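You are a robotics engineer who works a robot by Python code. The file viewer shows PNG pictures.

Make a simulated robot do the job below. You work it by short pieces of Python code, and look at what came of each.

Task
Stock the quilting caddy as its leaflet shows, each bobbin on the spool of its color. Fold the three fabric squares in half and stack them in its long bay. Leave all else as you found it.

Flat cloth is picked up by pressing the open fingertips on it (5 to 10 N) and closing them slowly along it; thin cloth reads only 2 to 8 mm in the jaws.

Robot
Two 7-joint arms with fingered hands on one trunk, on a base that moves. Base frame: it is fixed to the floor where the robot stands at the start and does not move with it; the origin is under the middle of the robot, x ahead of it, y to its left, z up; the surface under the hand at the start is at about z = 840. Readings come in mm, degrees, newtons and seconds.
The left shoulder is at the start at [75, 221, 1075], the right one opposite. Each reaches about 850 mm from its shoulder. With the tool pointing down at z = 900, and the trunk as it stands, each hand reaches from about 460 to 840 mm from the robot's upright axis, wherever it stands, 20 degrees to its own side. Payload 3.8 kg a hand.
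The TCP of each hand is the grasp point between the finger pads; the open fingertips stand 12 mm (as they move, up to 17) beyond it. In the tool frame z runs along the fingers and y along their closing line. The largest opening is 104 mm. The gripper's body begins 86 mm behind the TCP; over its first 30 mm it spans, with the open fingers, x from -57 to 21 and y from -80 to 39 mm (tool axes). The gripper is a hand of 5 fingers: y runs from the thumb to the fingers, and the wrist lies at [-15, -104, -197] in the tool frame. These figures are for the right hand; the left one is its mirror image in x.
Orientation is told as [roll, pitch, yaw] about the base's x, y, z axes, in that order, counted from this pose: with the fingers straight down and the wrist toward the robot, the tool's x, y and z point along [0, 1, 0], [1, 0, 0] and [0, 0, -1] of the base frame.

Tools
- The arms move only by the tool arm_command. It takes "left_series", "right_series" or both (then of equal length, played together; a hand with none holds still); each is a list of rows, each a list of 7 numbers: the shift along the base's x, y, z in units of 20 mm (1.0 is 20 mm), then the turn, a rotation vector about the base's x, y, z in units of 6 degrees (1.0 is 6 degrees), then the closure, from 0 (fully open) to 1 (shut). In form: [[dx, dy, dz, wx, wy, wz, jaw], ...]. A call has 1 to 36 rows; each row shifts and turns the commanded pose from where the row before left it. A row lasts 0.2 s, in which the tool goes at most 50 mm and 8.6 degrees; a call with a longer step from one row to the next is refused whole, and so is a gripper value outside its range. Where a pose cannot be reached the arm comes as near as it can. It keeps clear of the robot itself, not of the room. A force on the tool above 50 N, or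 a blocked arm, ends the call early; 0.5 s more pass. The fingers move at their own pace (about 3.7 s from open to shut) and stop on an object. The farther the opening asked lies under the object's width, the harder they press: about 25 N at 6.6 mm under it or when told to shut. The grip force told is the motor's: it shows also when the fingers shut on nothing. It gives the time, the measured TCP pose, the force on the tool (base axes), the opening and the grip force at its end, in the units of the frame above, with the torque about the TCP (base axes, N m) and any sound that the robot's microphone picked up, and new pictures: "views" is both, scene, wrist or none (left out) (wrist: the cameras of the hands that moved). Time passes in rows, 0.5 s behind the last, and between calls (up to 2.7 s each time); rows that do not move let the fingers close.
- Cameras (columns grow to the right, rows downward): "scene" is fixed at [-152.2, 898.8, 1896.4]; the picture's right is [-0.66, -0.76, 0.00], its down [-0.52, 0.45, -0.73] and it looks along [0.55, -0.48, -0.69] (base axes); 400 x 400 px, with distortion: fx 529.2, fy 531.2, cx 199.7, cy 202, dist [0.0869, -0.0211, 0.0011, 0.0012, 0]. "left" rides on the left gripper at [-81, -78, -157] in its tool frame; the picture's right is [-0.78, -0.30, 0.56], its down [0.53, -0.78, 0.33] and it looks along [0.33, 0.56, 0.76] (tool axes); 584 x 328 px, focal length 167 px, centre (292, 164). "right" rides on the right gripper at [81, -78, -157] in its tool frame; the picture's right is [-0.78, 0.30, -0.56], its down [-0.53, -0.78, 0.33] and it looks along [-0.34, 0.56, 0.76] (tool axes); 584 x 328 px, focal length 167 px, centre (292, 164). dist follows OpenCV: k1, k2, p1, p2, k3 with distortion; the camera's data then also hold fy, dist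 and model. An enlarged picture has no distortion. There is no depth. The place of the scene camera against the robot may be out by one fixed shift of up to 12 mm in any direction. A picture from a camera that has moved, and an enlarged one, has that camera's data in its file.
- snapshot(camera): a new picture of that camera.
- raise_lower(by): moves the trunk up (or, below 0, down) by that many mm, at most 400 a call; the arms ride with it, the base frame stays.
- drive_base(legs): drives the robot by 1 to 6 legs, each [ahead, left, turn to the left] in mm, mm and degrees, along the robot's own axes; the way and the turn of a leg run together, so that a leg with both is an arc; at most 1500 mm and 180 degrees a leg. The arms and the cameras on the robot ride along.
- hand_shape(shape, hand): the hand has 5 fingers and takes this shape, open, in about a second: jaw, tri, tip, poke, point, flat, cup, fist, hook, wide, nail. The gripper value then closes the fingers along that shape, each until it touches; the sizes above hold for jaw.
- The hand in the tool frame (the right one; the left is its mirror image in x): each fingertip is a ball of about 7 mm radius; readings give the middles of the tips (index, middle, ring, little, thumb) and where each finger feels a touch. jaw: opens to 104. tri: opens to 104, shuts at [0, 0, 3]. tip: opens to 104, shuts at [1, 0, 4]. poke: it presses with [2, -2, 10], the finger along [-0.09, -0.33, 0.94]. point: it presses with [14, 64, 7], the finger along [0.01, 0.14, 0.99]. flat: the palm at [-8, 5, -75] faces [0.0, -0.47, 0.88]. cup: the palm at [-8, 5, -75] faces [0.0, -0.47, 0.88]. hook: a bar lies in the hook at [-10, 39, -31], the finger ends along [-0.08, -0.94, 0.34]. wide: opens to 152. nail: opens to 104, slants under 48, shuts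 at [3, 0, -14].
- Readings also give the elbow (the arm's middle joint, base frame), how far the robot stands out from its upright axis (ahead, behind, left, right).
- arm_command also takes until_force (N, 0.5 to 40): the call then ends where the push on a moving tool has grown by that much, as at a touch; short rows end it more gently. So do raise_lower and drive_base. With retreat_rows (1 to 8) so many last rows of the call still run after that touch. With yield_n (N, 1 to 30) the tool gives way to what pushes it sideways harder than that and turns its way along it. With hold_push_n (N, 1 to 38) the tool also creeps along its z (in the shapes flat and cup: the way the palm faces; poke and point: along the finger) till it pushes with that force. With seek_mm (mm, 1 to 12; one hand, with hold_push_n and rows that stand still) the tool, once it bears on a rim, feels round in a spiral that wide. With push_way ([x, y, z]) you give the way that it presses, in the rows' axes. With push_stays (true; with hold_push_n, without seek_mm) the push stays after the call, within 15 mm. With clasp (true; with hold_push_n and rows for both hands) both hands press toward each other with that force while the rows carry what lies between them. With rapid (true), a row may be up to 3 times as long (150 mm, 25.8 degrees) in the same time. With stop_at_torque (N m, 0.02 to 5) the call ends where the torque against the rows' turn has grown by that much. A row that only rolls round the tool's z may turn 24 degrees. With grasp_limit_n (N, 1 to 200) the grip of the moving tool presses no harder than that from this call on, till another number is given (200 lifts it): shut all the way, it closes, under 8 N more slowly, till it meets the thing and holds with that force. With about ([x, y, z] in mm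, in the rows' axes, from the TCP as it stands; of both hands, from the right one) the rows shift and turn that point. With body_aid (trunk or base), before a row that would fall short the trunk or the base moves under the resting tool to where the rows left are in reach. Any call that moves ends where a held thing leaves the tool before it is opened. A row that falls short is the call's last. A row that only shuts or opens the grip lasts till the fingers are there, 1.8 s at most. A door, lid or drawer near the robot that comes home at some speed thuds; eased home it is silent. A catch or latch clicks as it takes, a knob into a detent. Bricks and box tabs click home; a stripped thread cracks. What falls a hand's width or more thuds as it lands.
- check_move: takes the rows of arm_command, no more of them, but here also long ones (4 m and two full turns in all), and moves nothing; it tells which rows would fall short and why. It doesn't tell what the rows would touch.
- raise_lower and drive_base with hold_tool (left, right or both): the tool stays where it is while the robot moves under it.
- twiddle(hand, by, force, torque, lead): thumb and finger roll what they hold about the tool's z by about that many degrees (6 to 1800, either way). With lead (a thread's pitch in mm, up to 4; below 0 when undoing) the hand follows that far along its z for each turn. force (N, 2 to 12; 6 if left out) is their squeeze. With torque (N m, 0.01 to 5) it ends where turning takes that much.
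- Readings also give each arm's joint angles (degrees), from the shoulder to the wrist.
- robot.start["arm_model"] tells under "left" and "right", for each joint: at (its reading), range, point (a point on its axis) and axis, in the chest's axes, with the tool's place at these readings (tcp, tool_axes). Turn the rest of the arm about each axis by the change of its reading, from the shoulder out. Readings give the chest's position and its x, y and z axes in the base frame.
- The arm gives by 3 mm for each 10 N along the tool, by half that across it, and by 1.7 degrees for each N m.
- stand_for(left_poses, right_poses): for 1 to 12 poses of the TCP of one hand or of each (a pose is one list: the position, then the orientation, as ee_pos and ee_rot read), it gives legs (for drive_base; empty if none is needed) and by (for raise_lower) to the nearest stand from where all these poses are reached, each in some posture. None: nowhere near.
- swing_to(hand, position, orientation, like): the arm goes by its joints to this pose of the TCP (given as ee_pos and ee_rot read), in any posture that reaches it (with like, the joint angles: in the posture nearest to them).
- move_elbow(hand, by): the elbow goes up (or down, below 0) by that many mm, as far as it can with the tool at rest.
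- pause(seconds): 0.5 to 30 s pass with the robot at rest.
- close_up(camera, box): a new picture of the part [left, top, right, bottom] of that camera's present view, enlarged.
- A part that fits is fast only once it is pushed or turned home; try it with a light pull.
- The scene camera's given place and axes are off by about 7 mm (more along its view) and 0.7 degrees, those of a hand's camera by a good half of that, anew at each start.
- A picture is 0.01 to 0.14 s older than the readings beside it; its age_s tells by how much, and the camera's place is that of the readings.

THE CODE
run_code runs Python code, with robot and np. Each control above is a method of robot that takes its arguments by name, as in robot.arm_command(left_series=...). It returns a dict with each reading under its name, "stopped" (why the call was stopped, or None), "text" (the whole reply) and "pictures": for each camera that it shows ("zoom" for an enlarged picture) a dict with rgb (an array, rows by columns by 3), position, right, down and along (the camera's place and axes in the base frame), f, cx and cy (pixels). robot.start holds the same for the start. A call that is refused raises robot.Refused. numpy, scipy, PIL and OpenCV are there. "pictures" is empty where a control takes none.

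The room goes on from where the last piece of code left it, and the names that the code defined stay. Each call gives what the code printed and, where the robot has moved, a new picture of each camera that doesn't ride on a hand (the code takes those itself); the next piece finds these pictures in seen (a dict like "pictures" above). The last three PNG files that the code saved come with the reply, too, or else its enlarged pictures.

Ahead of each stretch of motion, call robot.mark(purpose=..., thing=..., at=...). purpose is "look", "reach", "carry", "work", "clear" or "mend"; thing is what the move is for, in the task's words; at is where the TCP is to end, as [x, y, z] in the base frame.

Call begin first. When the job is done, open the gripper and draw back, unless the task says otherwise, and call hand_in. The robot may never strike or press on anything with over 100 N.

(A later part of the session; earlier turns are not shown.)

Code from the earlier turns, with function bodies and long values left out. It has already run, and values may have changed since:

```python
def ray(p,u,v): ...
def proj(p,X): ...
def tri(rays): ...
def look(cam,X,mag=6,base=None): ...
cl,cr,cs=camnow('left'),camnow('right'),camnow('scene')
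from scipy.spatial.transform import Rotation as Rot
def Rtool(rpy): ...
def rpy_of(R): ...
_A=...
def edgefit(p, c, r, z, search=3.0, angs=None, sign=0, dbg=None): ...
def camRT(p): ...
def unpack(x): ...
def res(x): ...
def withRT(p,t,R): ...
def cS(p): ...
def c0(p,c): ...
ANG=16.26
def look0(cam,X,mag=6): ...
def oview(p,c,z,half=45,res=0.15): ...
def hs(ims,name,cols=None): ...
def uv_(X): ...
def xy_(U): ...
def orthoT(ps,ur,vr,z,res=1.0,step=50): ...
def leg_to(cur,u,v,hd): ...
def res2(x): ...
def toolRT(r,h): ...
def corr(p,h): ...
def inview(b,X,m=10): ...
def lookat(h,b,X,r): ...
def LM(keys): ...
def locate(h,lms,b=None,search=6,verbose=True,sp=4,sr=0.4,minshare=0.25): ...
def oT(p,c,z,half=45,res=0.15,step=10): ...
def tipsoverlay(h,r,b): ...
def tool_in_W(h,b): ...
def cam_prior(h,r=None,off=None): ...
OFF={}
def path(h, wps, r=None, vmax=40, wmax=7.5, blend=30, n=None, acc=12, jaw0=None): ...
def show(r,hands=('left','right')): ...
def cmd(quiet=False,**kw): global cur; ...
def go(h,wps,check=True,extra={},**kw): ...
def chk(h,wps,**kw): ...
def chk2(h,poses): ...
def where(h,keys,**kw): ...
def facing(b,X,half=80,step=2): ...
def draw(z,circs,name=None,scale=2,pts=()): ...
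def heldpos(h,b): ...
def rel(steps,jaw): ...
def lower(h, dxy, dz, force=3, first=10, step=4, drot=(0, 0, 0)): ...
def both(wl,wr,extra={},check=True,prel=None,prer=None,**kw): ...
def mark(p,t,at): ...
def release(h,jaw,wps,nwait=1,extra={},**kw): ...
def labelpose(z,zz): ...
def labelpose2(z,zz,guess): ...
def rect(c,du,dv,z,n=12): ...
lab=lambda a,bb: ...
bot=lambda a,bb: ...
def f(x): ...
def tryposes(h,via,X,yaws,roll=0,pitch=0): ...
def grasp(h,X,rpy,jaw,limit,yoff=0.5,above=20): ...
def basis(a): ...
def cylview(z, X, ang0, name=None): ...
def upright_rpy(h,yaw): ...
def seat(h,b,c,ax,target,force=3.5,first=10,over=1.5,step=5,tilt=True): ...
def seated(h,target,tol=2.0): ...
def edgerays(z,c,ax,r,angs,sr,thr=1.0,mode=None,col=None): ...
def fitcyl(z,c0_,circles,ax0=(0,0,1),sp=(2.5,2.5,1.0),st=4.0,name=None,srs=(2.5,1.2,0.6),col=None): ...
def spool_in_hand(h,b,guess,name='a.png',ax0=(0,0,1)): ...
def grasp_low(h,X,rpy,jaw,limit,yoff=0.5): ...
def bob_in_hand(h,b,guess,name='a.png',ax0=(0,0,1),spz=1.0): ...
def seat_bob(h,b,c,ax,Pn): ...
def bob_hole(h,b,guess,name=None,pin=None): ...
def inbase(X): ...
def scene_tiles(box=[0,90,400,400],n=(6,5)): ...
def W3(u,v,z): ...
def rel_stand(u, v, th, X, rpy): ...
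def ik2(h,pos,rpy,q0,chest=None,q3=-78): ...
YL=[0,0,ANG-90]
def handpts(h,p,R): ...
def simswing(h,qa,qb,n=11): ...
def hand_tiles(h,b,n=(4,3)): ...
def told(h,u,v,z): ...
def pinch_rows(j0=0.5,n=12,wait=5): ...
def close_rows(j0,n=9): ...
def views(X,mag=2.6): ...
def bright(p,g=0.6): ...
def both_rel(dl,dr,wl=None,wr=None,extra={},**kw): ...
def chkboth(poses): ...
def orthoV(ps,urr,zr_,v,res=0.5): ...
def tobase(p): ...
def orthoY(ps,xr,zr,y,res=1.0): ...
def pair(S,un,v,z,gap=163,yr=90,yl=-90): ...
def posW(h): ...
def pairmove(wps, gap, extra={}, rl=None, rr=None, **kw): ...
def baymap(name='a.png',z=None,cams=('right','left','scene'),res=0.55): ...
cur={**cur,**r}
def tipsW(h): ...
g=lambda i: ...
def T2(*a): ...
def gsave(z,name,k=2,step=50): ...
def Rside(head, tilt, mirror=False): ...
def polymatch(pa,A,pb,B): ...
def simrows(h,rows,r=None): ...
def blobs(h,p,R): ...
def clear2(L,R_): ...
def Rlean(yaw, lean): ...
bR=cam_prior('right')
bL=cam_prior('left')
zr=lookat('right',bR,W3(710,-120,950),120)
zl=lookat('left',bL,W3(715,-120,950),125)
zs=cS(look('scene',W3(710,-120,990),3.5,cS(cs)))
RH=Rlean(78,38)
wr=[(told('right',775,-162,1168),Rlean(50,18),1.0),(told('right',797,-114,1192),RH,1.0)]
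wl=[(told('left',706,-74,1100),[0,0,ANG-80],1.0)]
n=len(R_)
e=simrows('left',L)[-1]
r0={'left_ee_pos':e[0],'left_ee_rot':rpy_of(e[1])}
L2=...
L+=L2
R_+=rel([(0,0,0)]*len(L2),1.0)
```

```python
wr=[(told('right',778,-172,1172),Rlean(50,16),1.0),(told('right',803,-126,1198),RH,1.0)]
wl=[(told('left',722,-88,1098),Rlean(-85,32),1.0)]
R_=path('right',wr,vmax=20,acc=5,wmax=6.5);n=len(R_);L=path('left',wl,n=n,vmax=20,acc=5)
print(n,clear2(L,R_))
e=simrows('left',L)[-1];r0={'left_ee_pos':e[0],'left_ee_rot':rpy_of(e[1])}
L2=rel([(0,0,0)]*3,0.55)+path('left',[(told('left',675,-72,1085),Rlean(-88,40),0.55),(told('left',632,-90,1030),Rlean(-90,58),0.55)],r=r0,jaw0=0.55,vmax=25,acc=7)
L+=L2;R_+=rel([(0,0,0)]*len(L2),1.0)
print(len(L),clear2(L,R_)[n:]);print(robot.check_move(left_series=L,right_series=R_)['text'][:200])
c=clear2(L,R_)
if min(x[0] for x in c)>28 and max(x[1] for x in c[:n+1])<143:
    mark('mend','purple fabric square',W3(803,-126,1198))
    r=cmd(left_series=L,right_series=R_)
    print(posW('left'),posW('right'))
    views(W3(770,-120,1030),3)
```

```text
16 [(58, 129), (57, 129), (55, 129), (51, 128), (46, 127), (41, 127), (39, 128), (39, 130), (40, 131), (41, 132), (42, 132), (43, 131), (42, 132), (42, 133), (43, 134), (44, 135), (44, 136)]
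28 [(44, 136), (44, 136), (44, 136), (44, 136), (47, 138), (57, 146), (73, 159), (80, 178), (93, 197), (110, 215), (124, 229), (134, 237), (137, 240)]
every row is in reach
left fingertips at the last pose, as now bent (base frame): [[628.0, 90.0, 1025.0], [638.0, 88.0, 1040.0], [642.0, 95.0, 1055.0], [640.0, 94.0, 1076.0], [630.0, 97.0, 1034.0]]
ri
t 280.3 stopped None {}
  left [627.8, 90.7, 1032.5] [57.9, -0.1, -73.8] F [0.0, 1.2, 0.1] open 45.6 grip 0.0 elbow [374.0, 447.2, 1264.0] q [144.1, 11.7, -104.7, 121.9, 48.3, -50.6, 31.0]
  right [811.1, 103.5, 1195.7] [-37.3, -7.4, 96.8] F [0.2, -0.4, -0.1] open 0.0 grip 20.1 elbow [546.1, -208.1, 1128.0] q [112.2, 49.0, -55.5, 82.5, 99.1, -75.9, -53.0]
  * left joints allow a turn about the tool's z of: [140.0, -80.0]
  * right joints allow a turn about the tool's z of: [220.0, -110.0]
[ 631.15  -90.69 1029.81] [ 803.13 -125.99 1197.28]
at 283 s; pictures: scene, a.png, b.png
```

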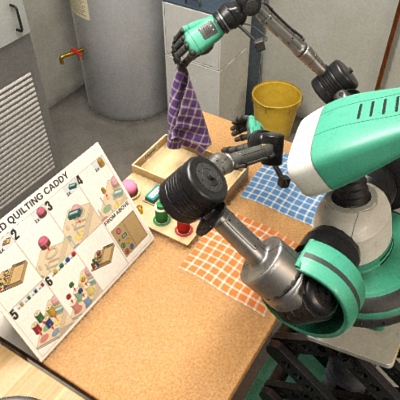

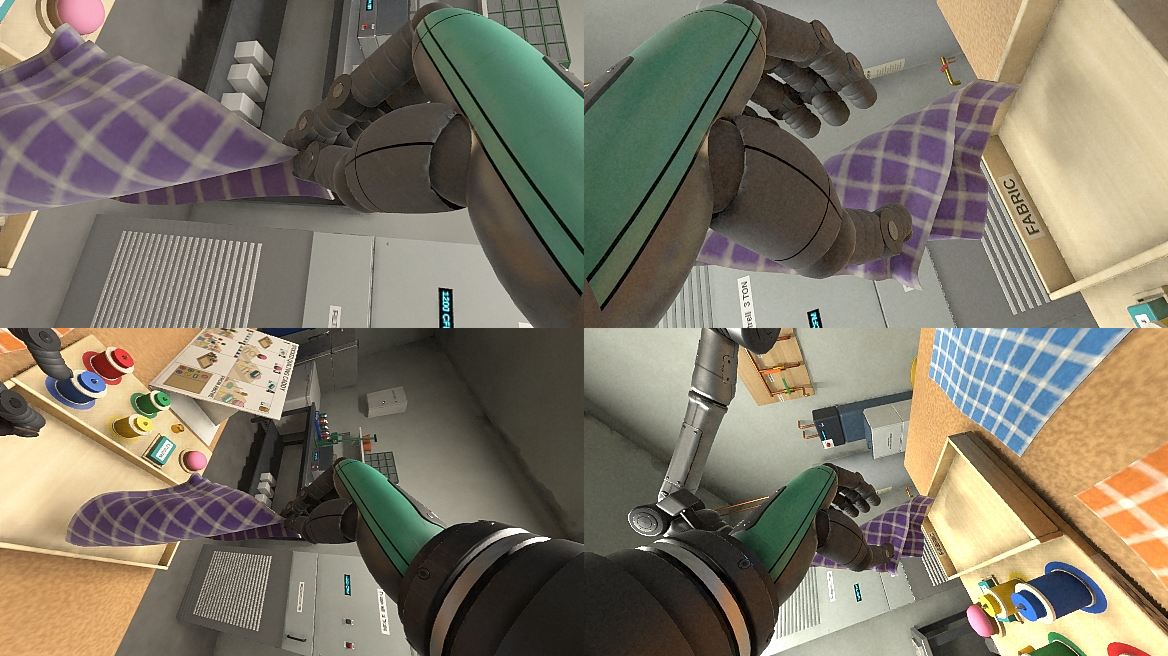

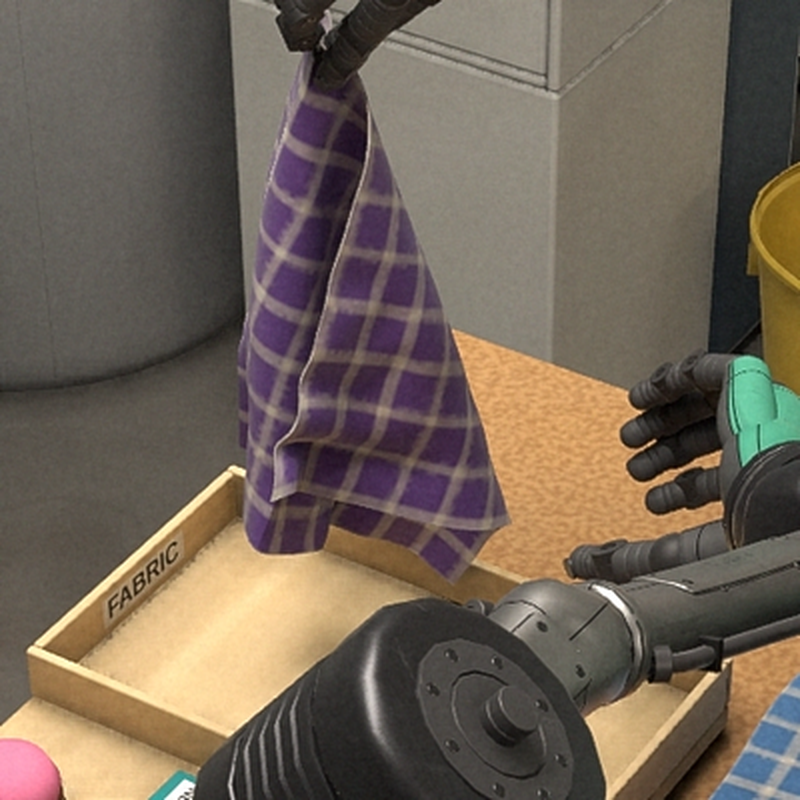

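```python
bR=cam_prior('right');bL=cam_prior('left')
X=W3(820,-70,1000)
zr=lookat('right',bR,X,75);zl=lookat('left',bL,W3(800,-90,1000),75);zs=cS(look('scene',X,6,cS(cs)))
gsave(zr,'a.png');gsave(zl,'b.png');gsave(zs,'c.png')
print(uv_(np.array(bR['position'])),uv_(np.array(bL['position'])))
```

```text
[ 632.8  -188.82 1262.68] [ 447.45  -12.99 1045.69]
at 284 s; pictures: a.png, b.png, c.png
```

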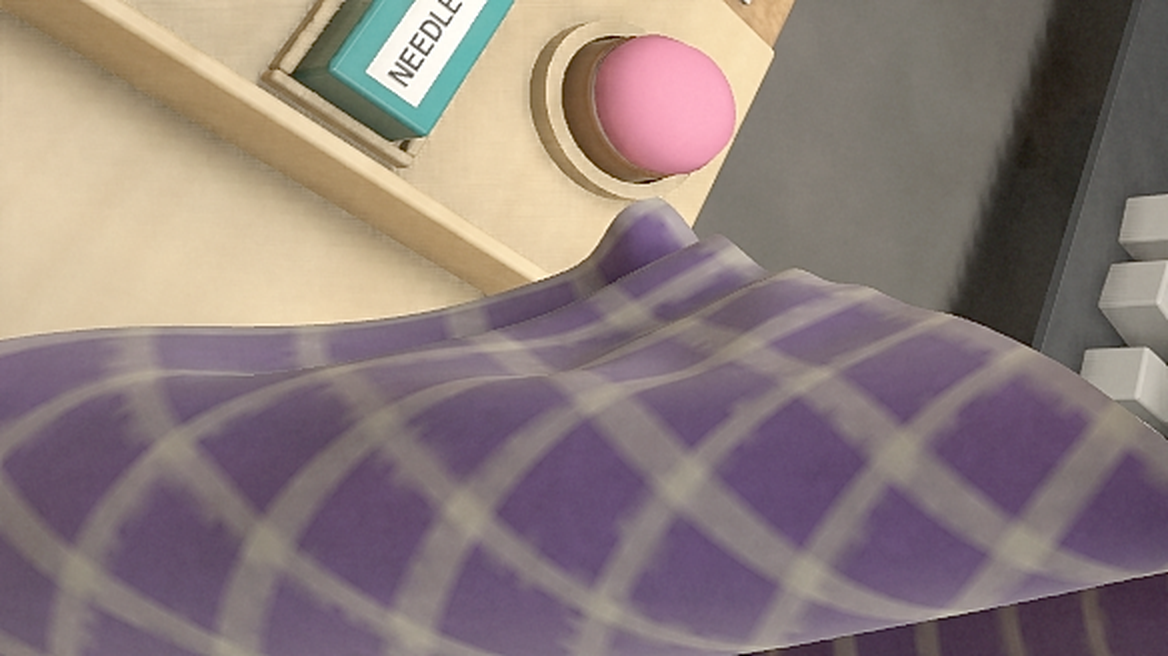

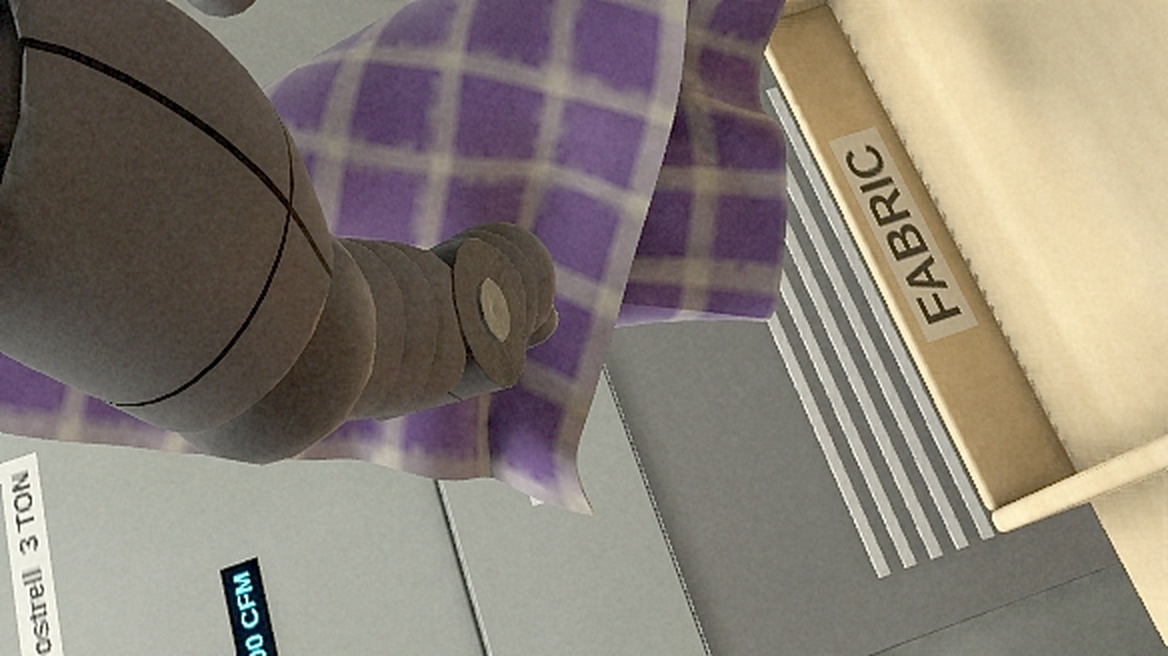

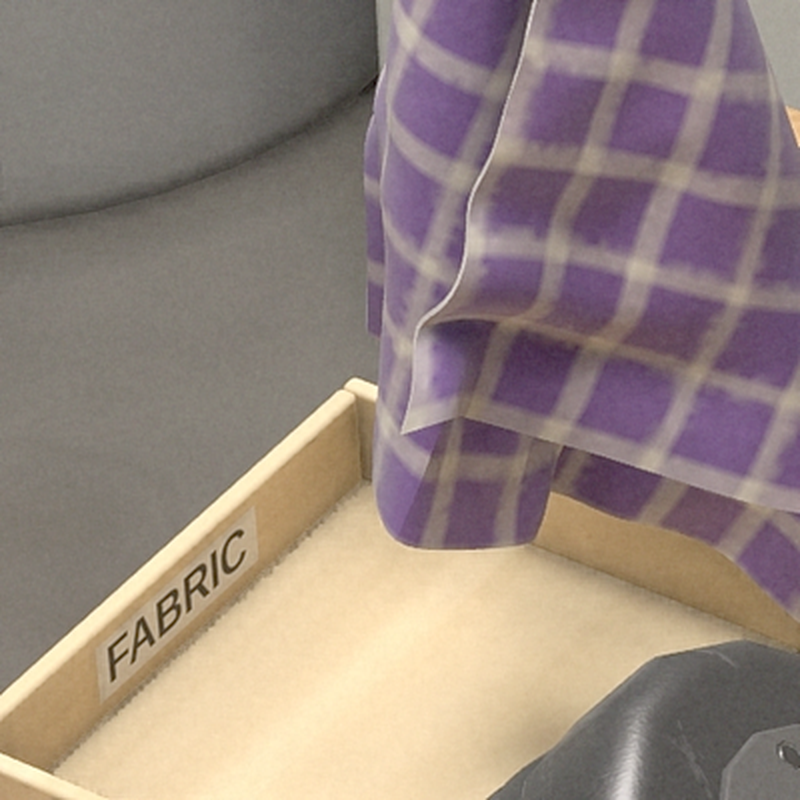

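```python
print('C1');T2((zr,660,200),(zl,592,515),(zs,402,433));T2((zl,592,515),(zs,402,433))
print('held edge');polymatch(zs,[(417,325),(450,295),(468,240),(485,175),(515,90),(535,5)],zl,[(592,515),(540,500),(490,478),(400,470),(330,462),(100,443),(0,432)])
print('side edge');polymatch(zs,[(430,424),(462,416),(510,430),(560,445),(650,473),(790,510)],zl,[(592,515),(577,465),(590,400),(615,320),(645,210),(678,90),(687,0)])
print('back flute');polymatch(zs,[(400,545),(470,549),(535,540)],zl,[(770,320),(783,250),(785,150),(765,100),(765,40)])
```

```text
C1
[ 801.49  -45.83 1009.85] ([0.6023333266764039, 0.6440199494920302, 0.33596027466691714],)
[ 801.83  -46.33 1009.44] ([0.2933028333889658, 0.2933028333892127],)
held edge
(417, 325) [487. 478.] [ 806.5  -61.2 1029.4] 0.1
(450, 295) [445. 474.] [ 798.9  -63.9 1038.9] 0.0
(468, 240) [385. 468.] [ 796.7  -68.9 1051.9] 0.0
(485, 175) [316. 461.] [ 795.4  -74.9 1066.7] 0.1
(515, 90) [222. 453.] [ 791.5  -82.2 1086.8] 0.1
(535, 5) [135. 446.] [ 790.2  -89.5 1105.7] 0.1
side edge
(430, 424) [581. 479.] [ 798.7  -53.4 1009.2] 0.1
(462, 416) [589. 406.] [ 799.8  -67.8 1001.7] 0.0
(510, 430) [606. 347.] [793.2 -77.7 993.8] 0.0
(560, 445) [622. 294.] [785.2 -86.5 987. ] 0.0
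(650, 473) [643. 216.] [767.  -97.3 979. ] 0.0
(790, 510) [680.  66.] [ 742.1 -120.   963.1] 0.0
back flute
(400, 545) [773. 305.] [829.5 -81.4 942.3] 0.0
(470, 549) [784. 218.] [821.9 -99.9 931.8] 0.0
(535, 540) [780. 139.] [ 815.2 -118.4  925.1] 0.1
at 284 s; pictures: none, as the robot has not moved
```

```python
print(rpy_of(Rside(0,58)))
def rotz(rpy,a): return list(rpy_of(Rot.from_euler('z',a,degrees=True).as_matrix()@Rtool(rpy)))
RH2=rotz(RH,35);LG=list(rpy_of(Rside(-52,64)))
wr=[(told('right',772,-127,1195),RH2,1.0)]
wl=[(told('left',650,-45,1032),list(rpy_of(Rside(-28,61))),0.6),(told('left',690,-22,1035),LG,0.65)]
L=path('left',wl,n=14,vmax=20,acc=5);R_=path('right',wr,n=14,vmax=10,acc=2)
print(clear2(L,R_));t=robot.check_move(left_series=L,right_series=R_)['text'];print(t[:200])
e=simrows('left',L)[-1];print([uv_(c).round() for c,rad in blobs('left',*e)])
if t.startswith('every'):
    mark('mend','purple fabric square',W3(690,-22,1035))
    r=cmd(left_series=L,right_series=R_)
    print(posW('left'),posW('right'))
```

```text
[ 58.     0.   -73.74]
[(137, 240), (138, 240), (142, 239), (149, 236), (160, 234), (175, 231), (172, 228), (169, 224), (164, 220), (160, 216), (155, 211), (153, 208), (151, 206), (150, 204), (150, 204)]
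every row is in reach
left fingertips at the last pose, as now bent (base frame): [[647.0, 148.0, 1031.0], [654.0, 143.0, 1046.0], [656.0, 141.0, 1062.0], [652.0, 142.0, 1082.0], [685.0, 197.0, 1037.0
[array([ 690.,  -22., 1035.]), array([ 689.,  -37., 1069.]), array([ 644.,  -20., 1066.]), array([ 693.,   31., 1055.]), array([ 640.,   26., 1088.]), array([ 659.,   75., 1102.]), array([ 663.,  126., 1116.]), array([ 667.,  176., 1135.]), array([ 643.,  165., 1031.]), array([ 652.,  173., 1071.])]
t 287.3 stopped None {}
  left [665.0, 173.1, 1037.7] [63.9, 0.1, -125.6] F [-1.3, 1.3, 1.0] open 36.3 grip 0.1 elbow [330.0, 535.0, 1243.0] q [146.0, 30.2, -130.5, 105.5, 27.7, 34.0, 8.5]
  right [781.4, 93.6, 1193.9] [-37.5, -7.3, 131.9] F [-1.5, -6.4, -3.9] open 0.0 grip 19.7 elbow [559.9, -179.1, 1128.0] q [111.0, 42.3, -49.7, 63.1, 120.7, -96.3, -87.8]
  * left joints allow a turn about the tool's z of: [210.0, -50.0]
  * right joints allow a turn about the tool's z of: [260.0, -80.0]
[ 689.93  -22.01 1035.01] [ 771.84 -127.17 1195.48]
at 288 s; pictures: scene
```

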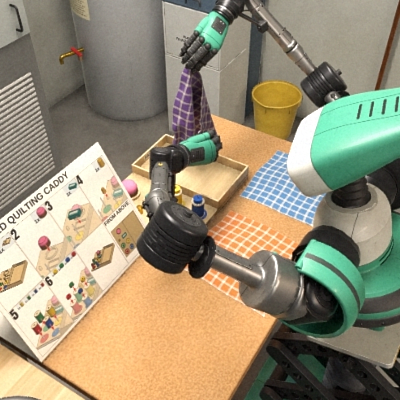

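```python
bR=cam_prior('right');bL=cam_prior('left')
X=W3(718,-58,1015)
zr=lookat('right',bR,X,60);zl=lookat('left',bL,X,45);zs=cS(look('scene',X,6,cS(cs)))
gsave(zr,'a.png');gsave(zl,'b.png');gsave(zs,'c.png')
print(tipsW('left'))
for X in tipsW('left'): print(proj(zr,xy_(X)[None])*2,proj(zl,xy_(X)[None])*2,proj(zs,xy_(X)[None])*2)
```

```text
[[ 670.69  -38.61 1027.37]
 [ 675.49  -44.12 1042.95]
 [ 676.11  -47.05 1059.12]
 [ 672.28  -45.31 1078.09]
 [ 712.49   -8.46 1033.79]]
[[670.15  62.35]] [[396.21  56.99]] [[538.74 470.86]]
[[721.95  81.6 ]] [[292.59 124.64]] [[533.66 394.24]]
[[781.08  75.48]] [[178.21 165.45]] [[538.89 327.09]]
[[865.25  36.81]] [[ 29.77 189.33]] [[550.79 266.08]]
[[868.08 235.2 ]] [[482.43 465.79]] [[304.   458.45]]
at 292 s; pictures: a.png, b.png, c.png
```

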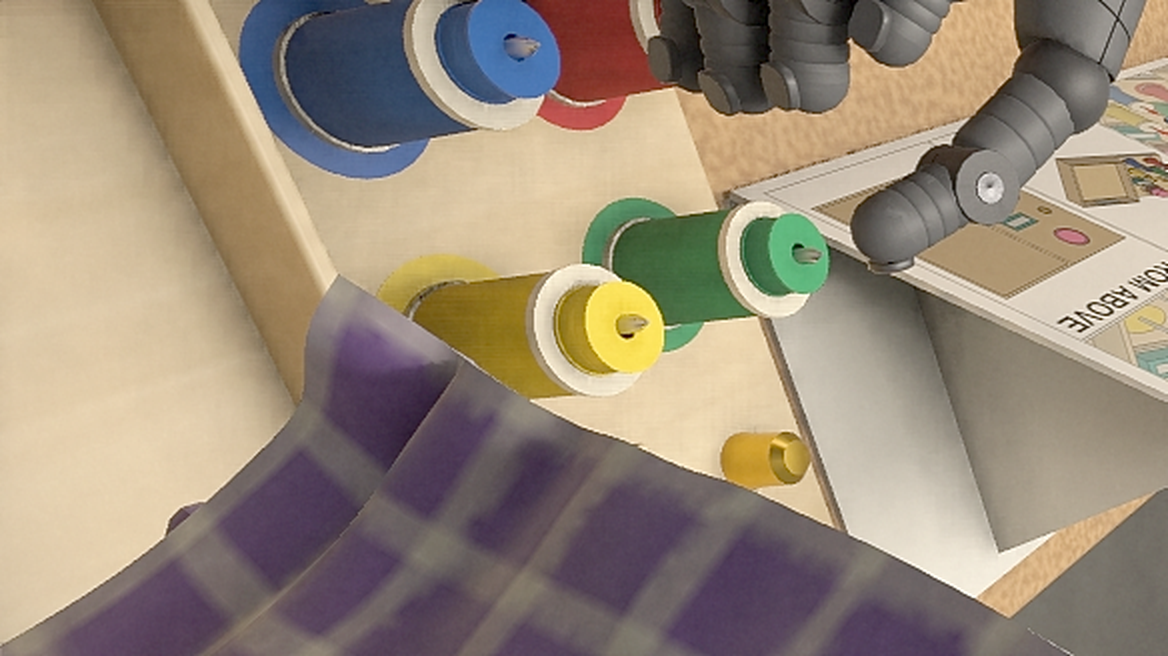

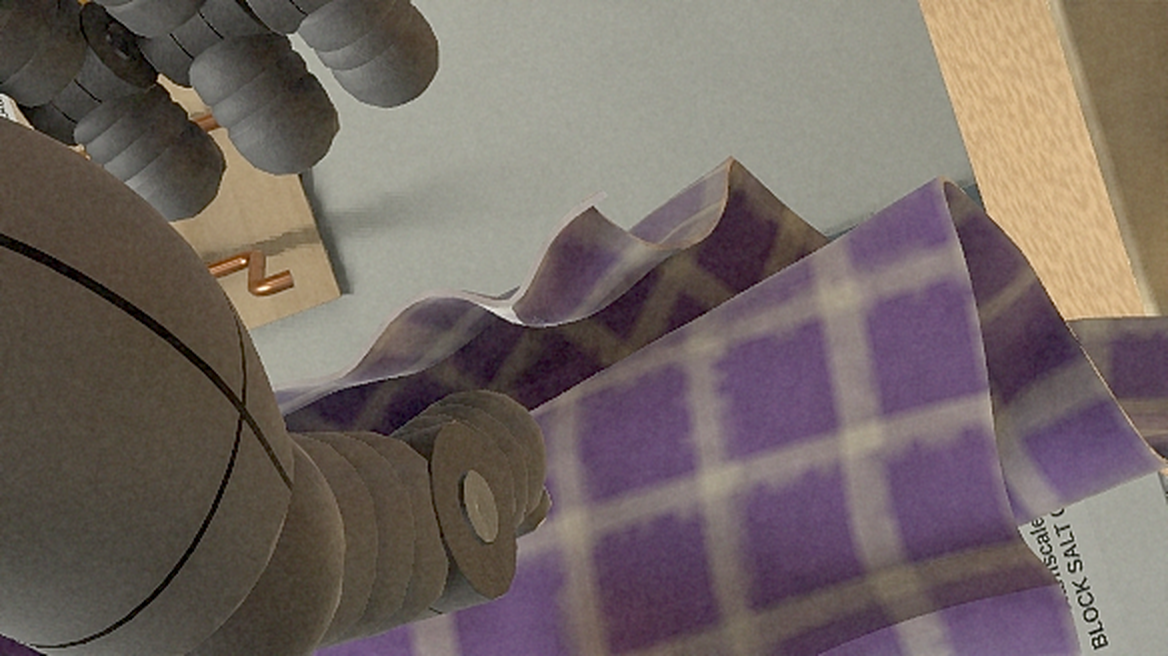

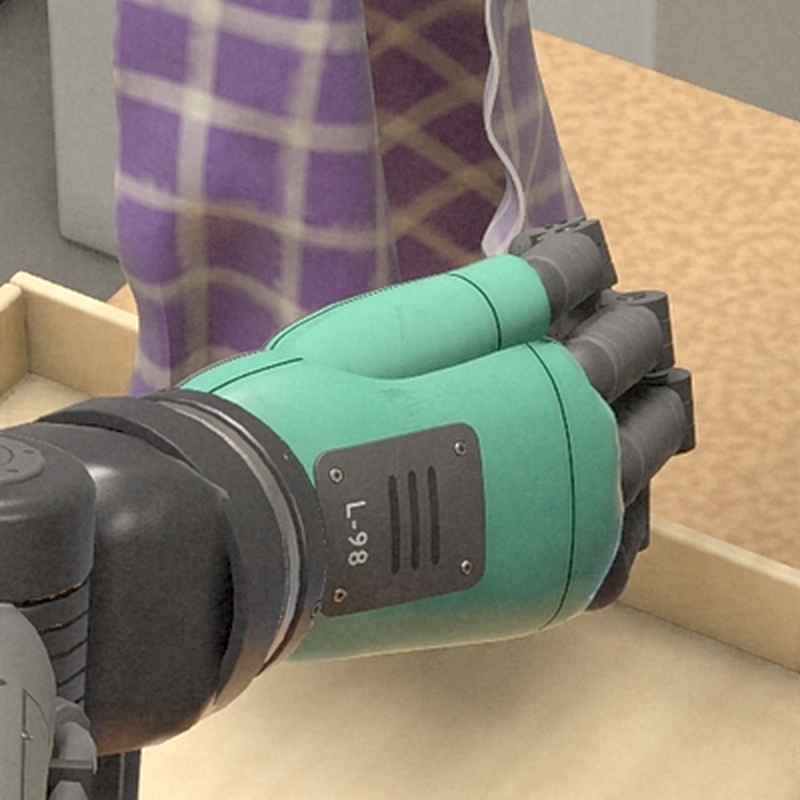

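```python
T2((zr,338,275),(zl,603,193))
print('held');polymatch(zr,[(400,318),(460,355),(520,400),(590,430),(700,472),(850,537)],zl,[(603,193),(570,215),(530,275),(500,300),(450,292),(410,305),(360,365),(290,395)])
print('side');polymatch(zr,[(308,335),(303,400),(260,450),(205,502),(130,557)],zl,[(597,205),(640,240),(680,250),(715,225),(733,160)])
z1=cS(look('scene',W3(760,-220,1330),5,cS(cs)));gsave(z1,'a.png')
print(_A['right']['rg'],cur['right_moment'])
```

```text
[702.46 -93.22 999.44] ([9.360143504280888, 9.36014350428098],)
held
(400, 318) [603. 193.] [ 706.8  -89.5 1000.9] 4.0
(460, 355) [581. 207.] [ 711.3  -87.7 1006.2] 0.0
(520, 400) [525. 279.] [ 719.9  -89.8 1018.3] 0.0
(590, 430) [387. 333.] [ 723.6  -98.9 1042.5] 0.0
(700, 472) [290. 395.] [ 730.3 -100.6 1062.3] 1.9
(850, 537) [290. 395.] [ 738.4  -94.8 1070.2] 14.4
side
(308, 335) [733. 160.] [708.4 -91.  979. ] 4.8
(303, 400) [733. 160.] [714.7 -98.2 978.4] 0.7
(260, 450) [731. 168.] [ 719.6 -108.4  977.4] 0.0
(205, 502) [728. 179.] [ 724.6 -119.6  976.3] 0.0
(130, 557) [727. 181.] [ 728.7 -132.4  974.1] 0.0
[[ -66.  170.]
 [ -23.  147.]
 [-147.  147.]
 [   2.  144.]
 [-164.  164.]
 [-115.  115.]
 [-172.  172.]] [0.0, 0.0, 0.01]
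at 295 s; pictures: a.png
```

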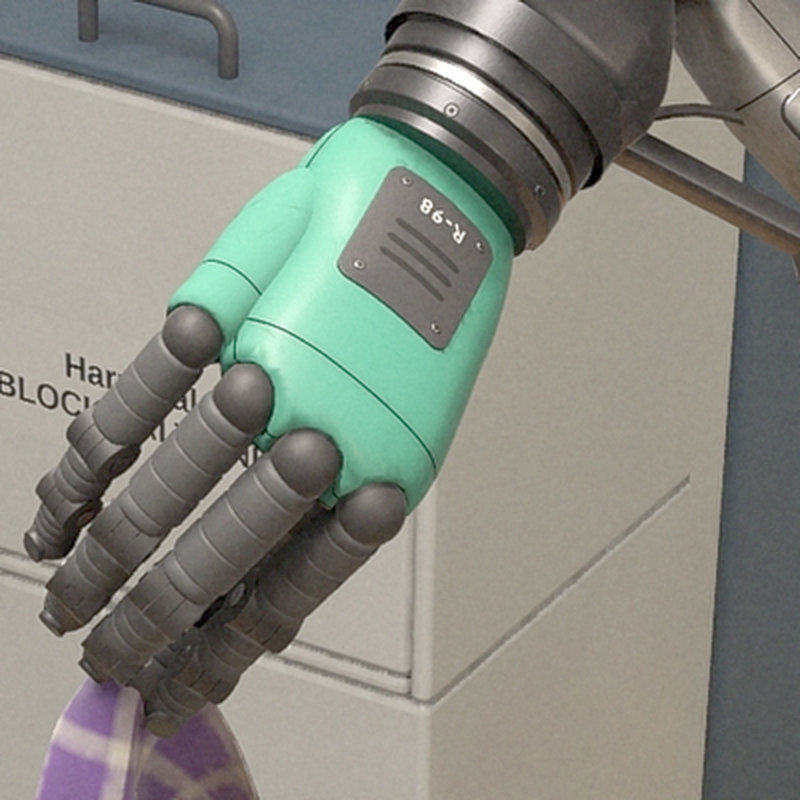

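```python
r=robot.pause(seconds=0.5);cur={**cur,**r};show(r)
bR=cam_prior('right');bL=cam_prior('left')
X=W3(712,-85,1005)
ims=[]
for k in range(2):
    zr=lookat('right',bR,X,50);zl=lookat('left',bL,X,45);ims+=[g(zr['rgb']),g(zl['rgb'])]
hs(ims,'c.png',2)
gsave(zr,'a.png');gsave(zl,'b.png')
for X in tipsW('left'): print(proj(zr,xy_(X)[None])*2,proj(zl,xy_(X)[None])*2)
```

```text
t 297.9 stopped None {}
  left [665.1, 172.9, 1037.7] [63.9, 0.1, -125.6] F [-1.2, 1.3, 1.1] open 38.4 grip 0.0 elbow [330.0, 535.0, 1243.0] q [146.0, 30.2, -130.5, 105.6, 27.7, 33.9, 8.5]
  right [781.6, 93.5, 1193.7] [-37.5, -7.3, 131.9] F [0.2, -0.4, 0.0] open 0.0 grip 20.4 elbow [559.9, -179.1, 1128.0] q [111.0, 42.3, -49.7, 63.1, 120.7, -96.3, -87.8]
  * left_mean force: [-1.15, 1.32, 1.14]
  * right_mean force: [0.1, -0.39, -0.04]
[[863.35  11.15]] [[344.93 149.44]]
[[912.9   30.57]] [[235.79 217.29]]
[[978.25  23.77]] [[107.85 262.94]]
[[1071.29  -18.99]] [[-58.2  289.64]]
[[1074.32  200.44]] [[448.16 598.9 ]]
at 298 s; pictures: scene, c.png, a.png, b.png
```

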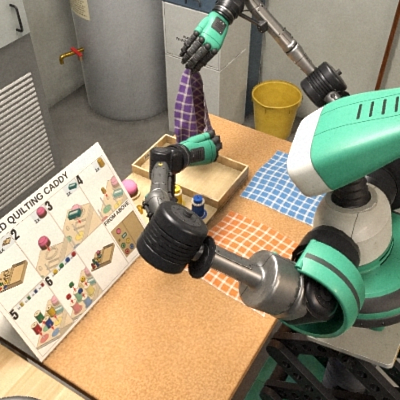

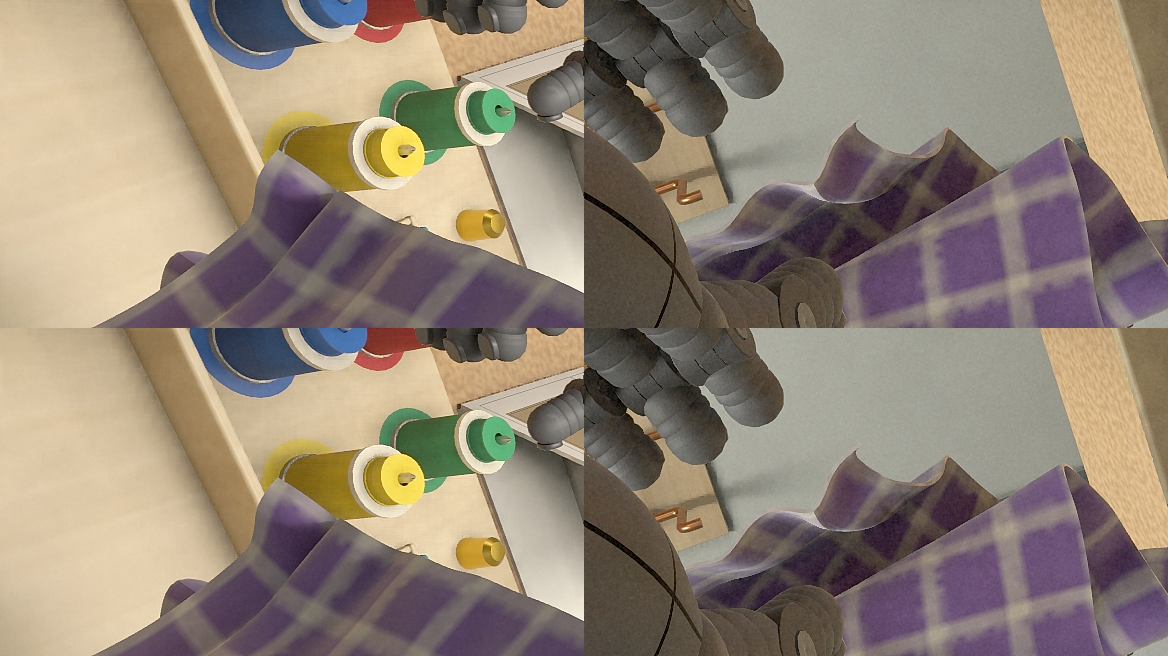

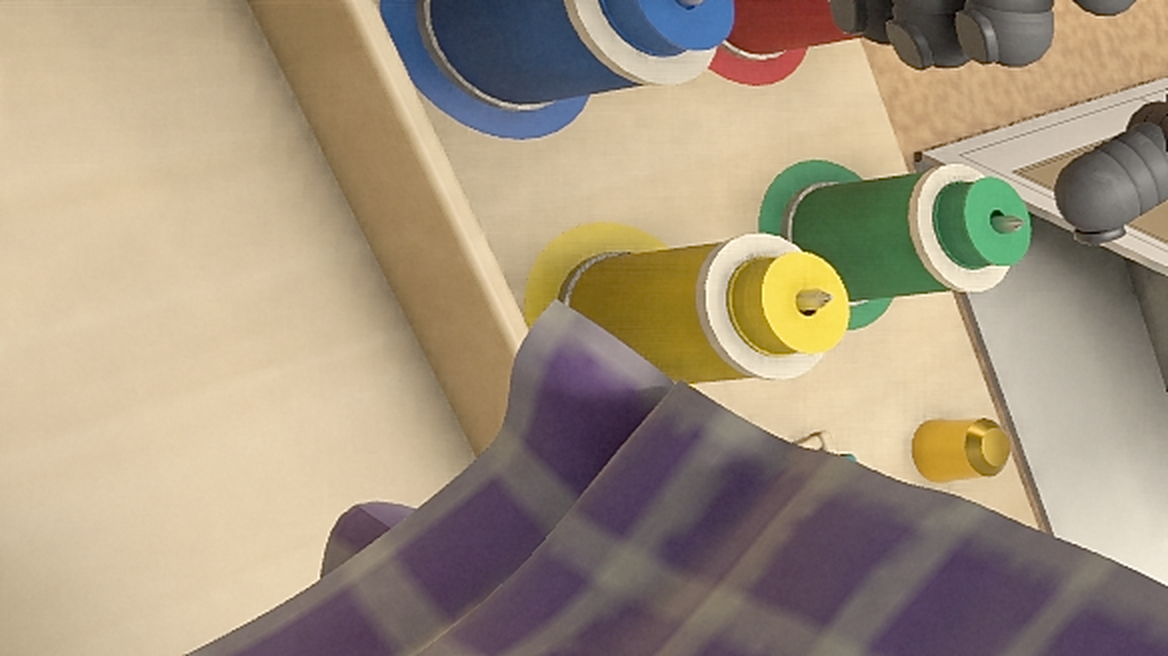

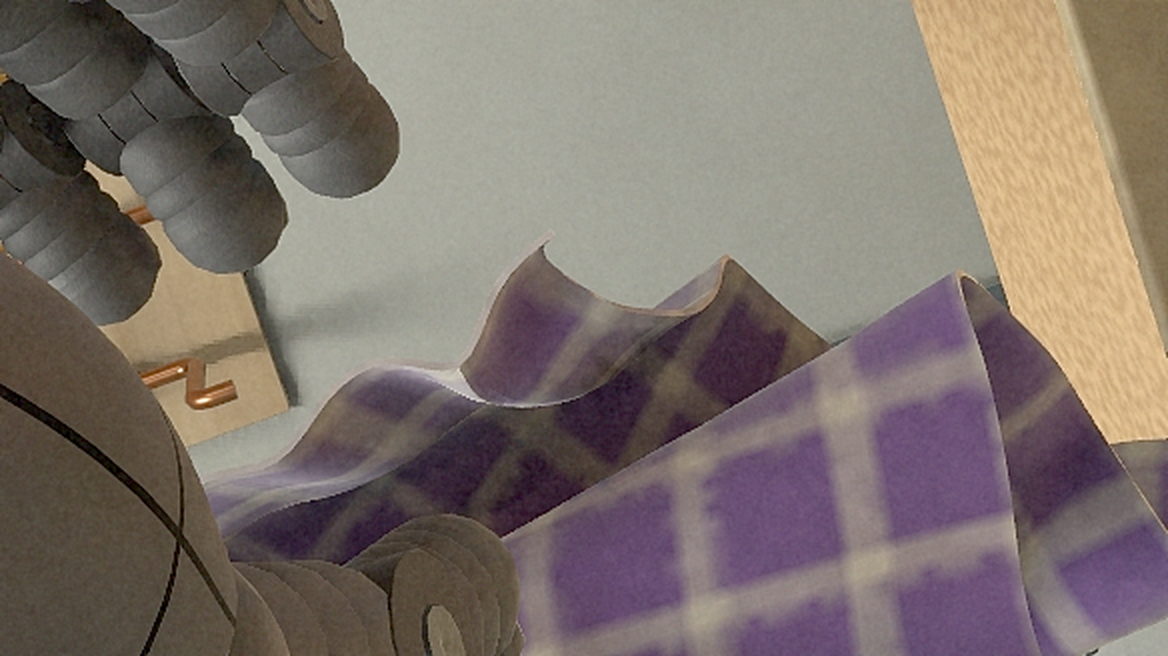

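```python
th=xy_(tipsW('left')[4]);o,d=ray(zr,1097/2,197/2);sh=th-(o+d*((th-o)@d));print('shift',uv_(sh))
zrc=withRT(zr,np.array(zr['position'])+sh,np.array([zr['right'],zr['down'],zr['along']]).T)
T2((zr,558,298),(zl,552,232));T2((zrc,558,298),(zl,552,232))
print('held');polymatch(zrc,[(620,340),(678,382),(740,420),(820,452),(960,492)],zl,[(552,232),(515,265),(480,330),(462,370),(400,365),(360,378),(300,440),(270,465),(205,485)])
print('side');polymatch(zrc,[(515,370),(500,430),(450,482),(400,525),(320,578)],zl,[(545,245),(590,292),(640,313),(690,312),(715,285),(727,257)])
print(uv_(np.array(zr['position'])),uv_(np.array(zl['position'])))
```

```text
shift [-0.33 -2.69 -3.33]
[ 702.71  -93.77 1003.16] ([0.8953734110178345, 0.8953734110180032],)
[ 702.88  -98.   1002.48] ([0.017822750297411514, 0.017822750297681638],)
held
(620, 340) [496. 300.] [ 710.1  -99.5 1013.4] 0.0
(678, 382) [464. 364.] [ 717.6  -99.2 1021. ] 0.0
(740, 420) [323. 416.] [ 721.1 -110.  1043.8] 0.0
(820, 452) [241. 474.] [ 726.  -112.3 1058.9] 0.0
(960, 492) [205. 485.] [ 730.5 -106.9 1068.6] 7.5
side
(515, 370) [565. 266.] [ 711.  -108.2 1001.1] 0.0
(500, 430) [611. 301.] [ 719.4 -110.9  995.8] 0.0
(450, 482) [689. 312.] [ 726.3 -114.   984.1] 0.0
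(400, 525) [641. 313.] [ 727.8 -126.8  989.8] 0.2
(320, 578) [635. 311.] [ 730.7 -139.   988.8] 0.0
[ 668.47 -276.63 1260.29] [ 637.01  170.7  1031.87]
at 298 s; pictures: none, as the robot has not moved
```

```python
LG=list(rpy_of(Rside(-44,66)))
mark('mend','purple fabric square',W3(718,-108,1012))
r=go('left',[(told('left',688,-72,1028),LG,0.68),(told('left',718,-108,1012),LG,0.68)],vmax=16,acc=5,blend=15)
print(tipsW('left'))
bR=cam_prior('right');bL=cam_prior('left')
X=W3(716,-106,1012)
zr=lookat('right',bR,X,45);zl=lookat('left',bL,X,35)
gsave(zr,'a.png');gsave(zl,'b.png')
```

```text
t 300.3 stopped None {}
  left [715.5, 98.4, 1014.6] [66.0, 0.0, -117.9] F [-0.9, 1.3, 1.3] open 35.4 grip 0.0 elbow [389.0, 493.1, 1212.1] q [134.4, 19.0, -120.5, 98.5, 31.9, 16.8, 5.5]
  * left joints allow a turn about the tool's z of: [70.0, -90.0]
[[ 701.79 -124.81 1005.76]
 [ 706.54 -131.23 1020.75]
 [ 707.09 -133.58 1036.37]
 [ 703.05 -132.02 1056.43]
 [ 737.05  -92.28 1010.93]]
at 301 s; pictures: scene, a.png, b.png
```

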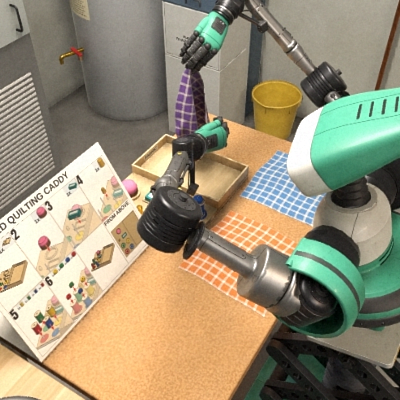

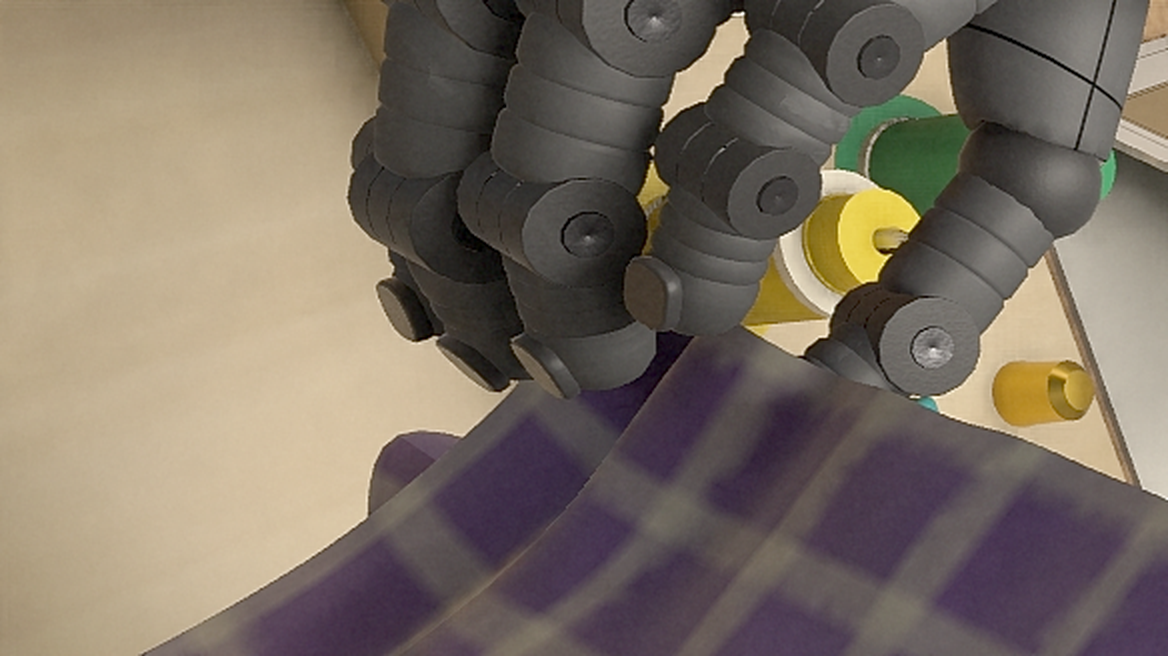

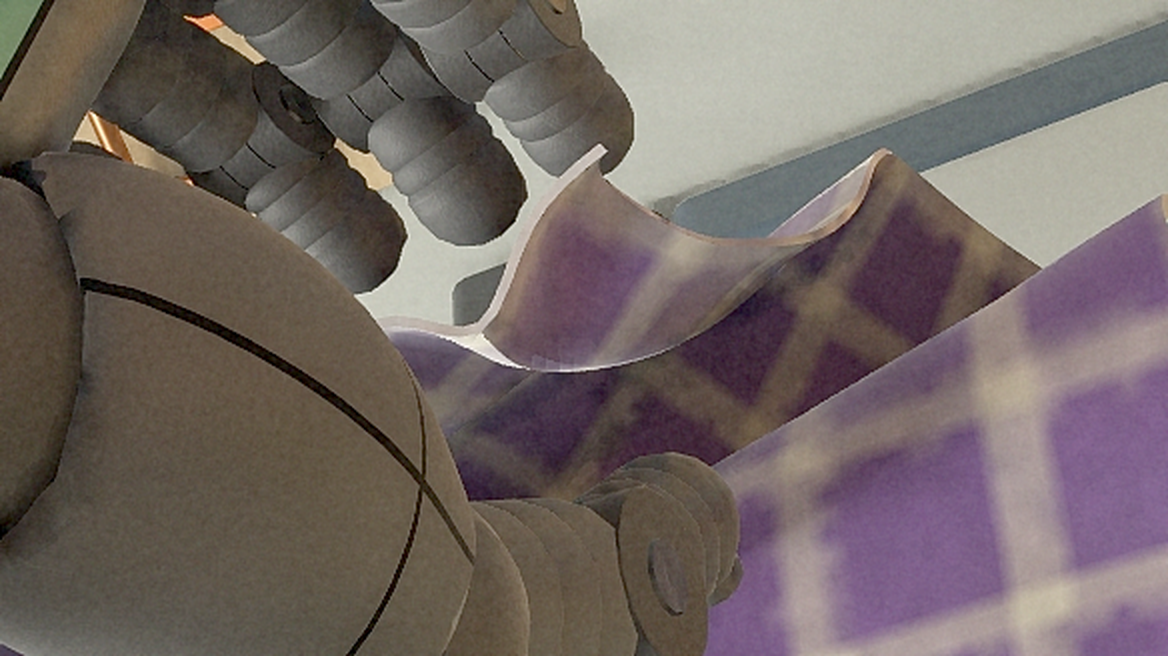

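```python
zrc=withRT(zr,np.array(zr['position'])+sh,np.array([zr['right'],zr['down'],zr['along']]).T)
t,R=toolRT(cur,'left');t=t+OFF['left']
for a,b in(((715,320),(485,335)),((545,385),(690,235))):
    o=tri([ray(zrc,a[0]/2,a[1]/2),ray(zl,b[0]/2,b[1]/2)]);print(uv_(o[0]),o[1],'tool',R.T@(o[0]-t))
for P in((703,-98,1002),(717.6,-99,1021),(719.4,-111,996),(721,-110,1044)):
    print(P,'tool',(R.T@(xy_(P)-t)).round(1),proj(zl,xy_(P)[None])*2)
```

```text
[ 714.57 -106.22 1023.07] [0.24068759778991322, 0.24068759778972257] tool [ 8.87  0.87 -7.5 ]
[ 717.78 -117.44  998.26] [1.6904559688921341, 1.6904559688920742] tool [-9.67  6.68 11.84]
(703, -98, 1002) tool [-16.1   3.  -11.7] [[638.14 202.47]]
(717.6, -99, 1021) tool [ 5.8 -6.4 -9.3] [[514.97 382.29]]
(719.4, -111, 996) tool [-13.1   0.9   9.7] [[721.09 275.11]]
(721, -110, 1044) tool [30.9 -0.9 -9.4] [[329.92 437.29]]
at 301 s; pictures: none, as the robot has not moved
```

```python
rows=rel([(0,0,0)]*3,1.0)
r=cmd(left_series=rows)
print(tipsW('left'))
bR=cam_prior('right');bL=cam_prior('left')
zr=lookat('right',bR,X,45);zl=lookat('left',bL,X,35)
hs([g(zr['rgb']),g(zl['rgb'])],'a.png',2)
# plan the spread
GAP=206
RF=Rlean(80,10);LF=Rlean(-90,10)
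wr=[(told('right',825,-120,1165),Rlean(95,25),1.0),(told('right',880,-112,1125),RF,1.0)]
wl=[(told('left',680,-108,1045),list(rpy_of(Rside(-20,42))),1.0),(told('left',880-GAP,-112,1125),LF,1.0)]
n=max(len(path('right',wr,vmax=20,acc=5,wmax=6)),len(path('left',wl,vmax=20,acc=5,wmax=6)))
R_=path('right',wr,n=n,vmax=20,acc=5,wmax=6);L=path('left',wl,n=n,vmax=20,acc=5,wmax=6)
print(n,clear2(L,R_));print(robot.check_move(left_series=L,right_series=R_)['text'][:300])
```

```text
t 303.7 stopped None {}
  left [715.4, 98.6, 1014.7] [66.0, 0.0, -117.9] F [-1.1, 1.3, 1.4] open 0.0 grip 19.6 elbow [387.9, 493.0, 1212.1] q [134.4, 19.1, -120.4, 98.5, 31.9, 16.7, 5.4]
  * left_mean force: [-0.98, 1.27, 1.28]
  * right_mean force: [0.12, -0.37, -0.06]
  * left joints allow a turn about the tool's z of: [70.0, -90.0]
[[ 715.71 -112.77 1004.19]
 [ 723.71 -114.12 1021.9 ]
 [ 725.55 -115.64 1035.84]
 [ 720.63 -113.78 1056.49]
 [ 722.78 -107.93 1010.22]]
16 [(132, 191), (130, 190), (127, 188), (121, 185), (116, 183), (113, 181), (113, 181), (115, 182), (118, 181), (108, 180), (91, 180), (76, 182), (63, 187), (55, 194), (50, 200), (47, 204), (47, 205)]
right hand would fall short: row 14, 15 (row 14: the arm is stretched; short by 9.0 mm and 2.0 degrees; no clear posture reaches the last pose from here; it does with the base 100.0 mm ahead and 0.0 to the left; it does with the tool turned by [23.0, -19.0, 3.0] degrees about the base axes; with bod
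at 306 s; pictures: scene, a.png
```

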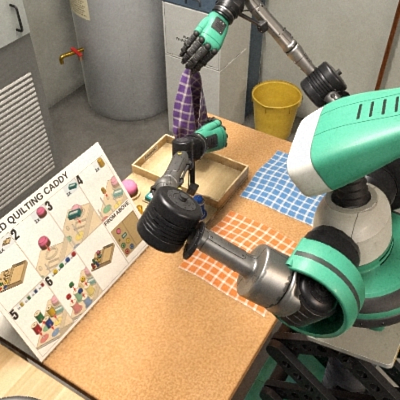

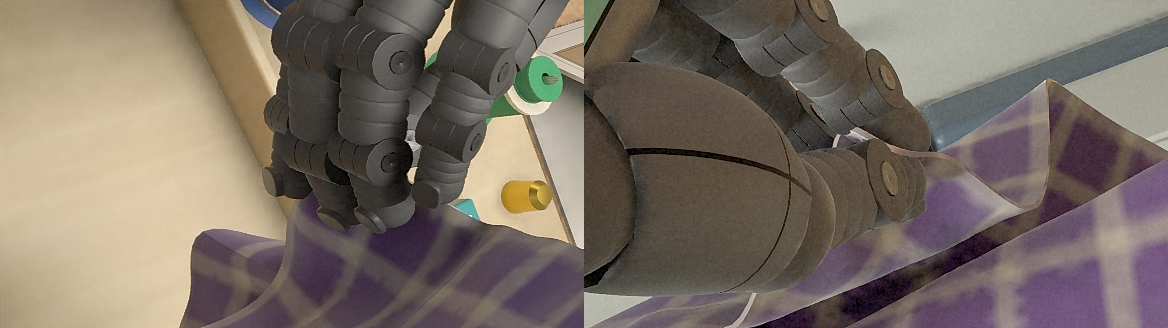

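```python
GAP=202;UL=665
for yw,ln in((88,22),(88,18),(80,18),(80,22)):
    RF=Rlean(yw,ln);LF=YL
    wr=[(told('right',820,-100,1165),Rlean(98,30),1.0),(told('right',UL+GAP,-70,1120),RF,1.0)]
    wl=[(told('left',675,-95,1045),list(rpy_of(Rside(-20,38))),1.0),(told('left',UL,-70,1120),LF,1.0)]
    n=max(len(path('right',wr,vmax=20,acc=5,wmax=6)),len(path('left',wl,vmax=20,acc=5,wmax=6)))
    R_=path('right',wr,n=n,vmax=20,acc=5,wmax=6);L=path('left',wl,n=n,vmax=20,acc=5,wmax=6)
    c=clear2(L,R_)
    print(yw,ln,n,min(x[0] for x in c),max(x[1] for x in c),robot.check_move(left_series=L,right_series=R_)['text'][:160].split('\n')[0])
for yw,ln in((88,12),(88,8),(80,8)):
    chkboth([(told('left',UL,v,z),YL,told('right',UL+GAP,v,z),Rlean(yw,l_)) for v,z,l_ in((-70,1120,22),(-40,1090,20),(-160,985,ln+4),(-120,950,ln+2),(-50,885,ln))])
```

```text
88 22 18 21 204 every row is in reach
88 18 18 29 203 every row is in reach
80 18 18 14 203 every row is in reach
80 22 18 5 204 every row is in reach
every row is in reach

every row is in reach

every row is in reach
at 306 s; pictures: scene
```

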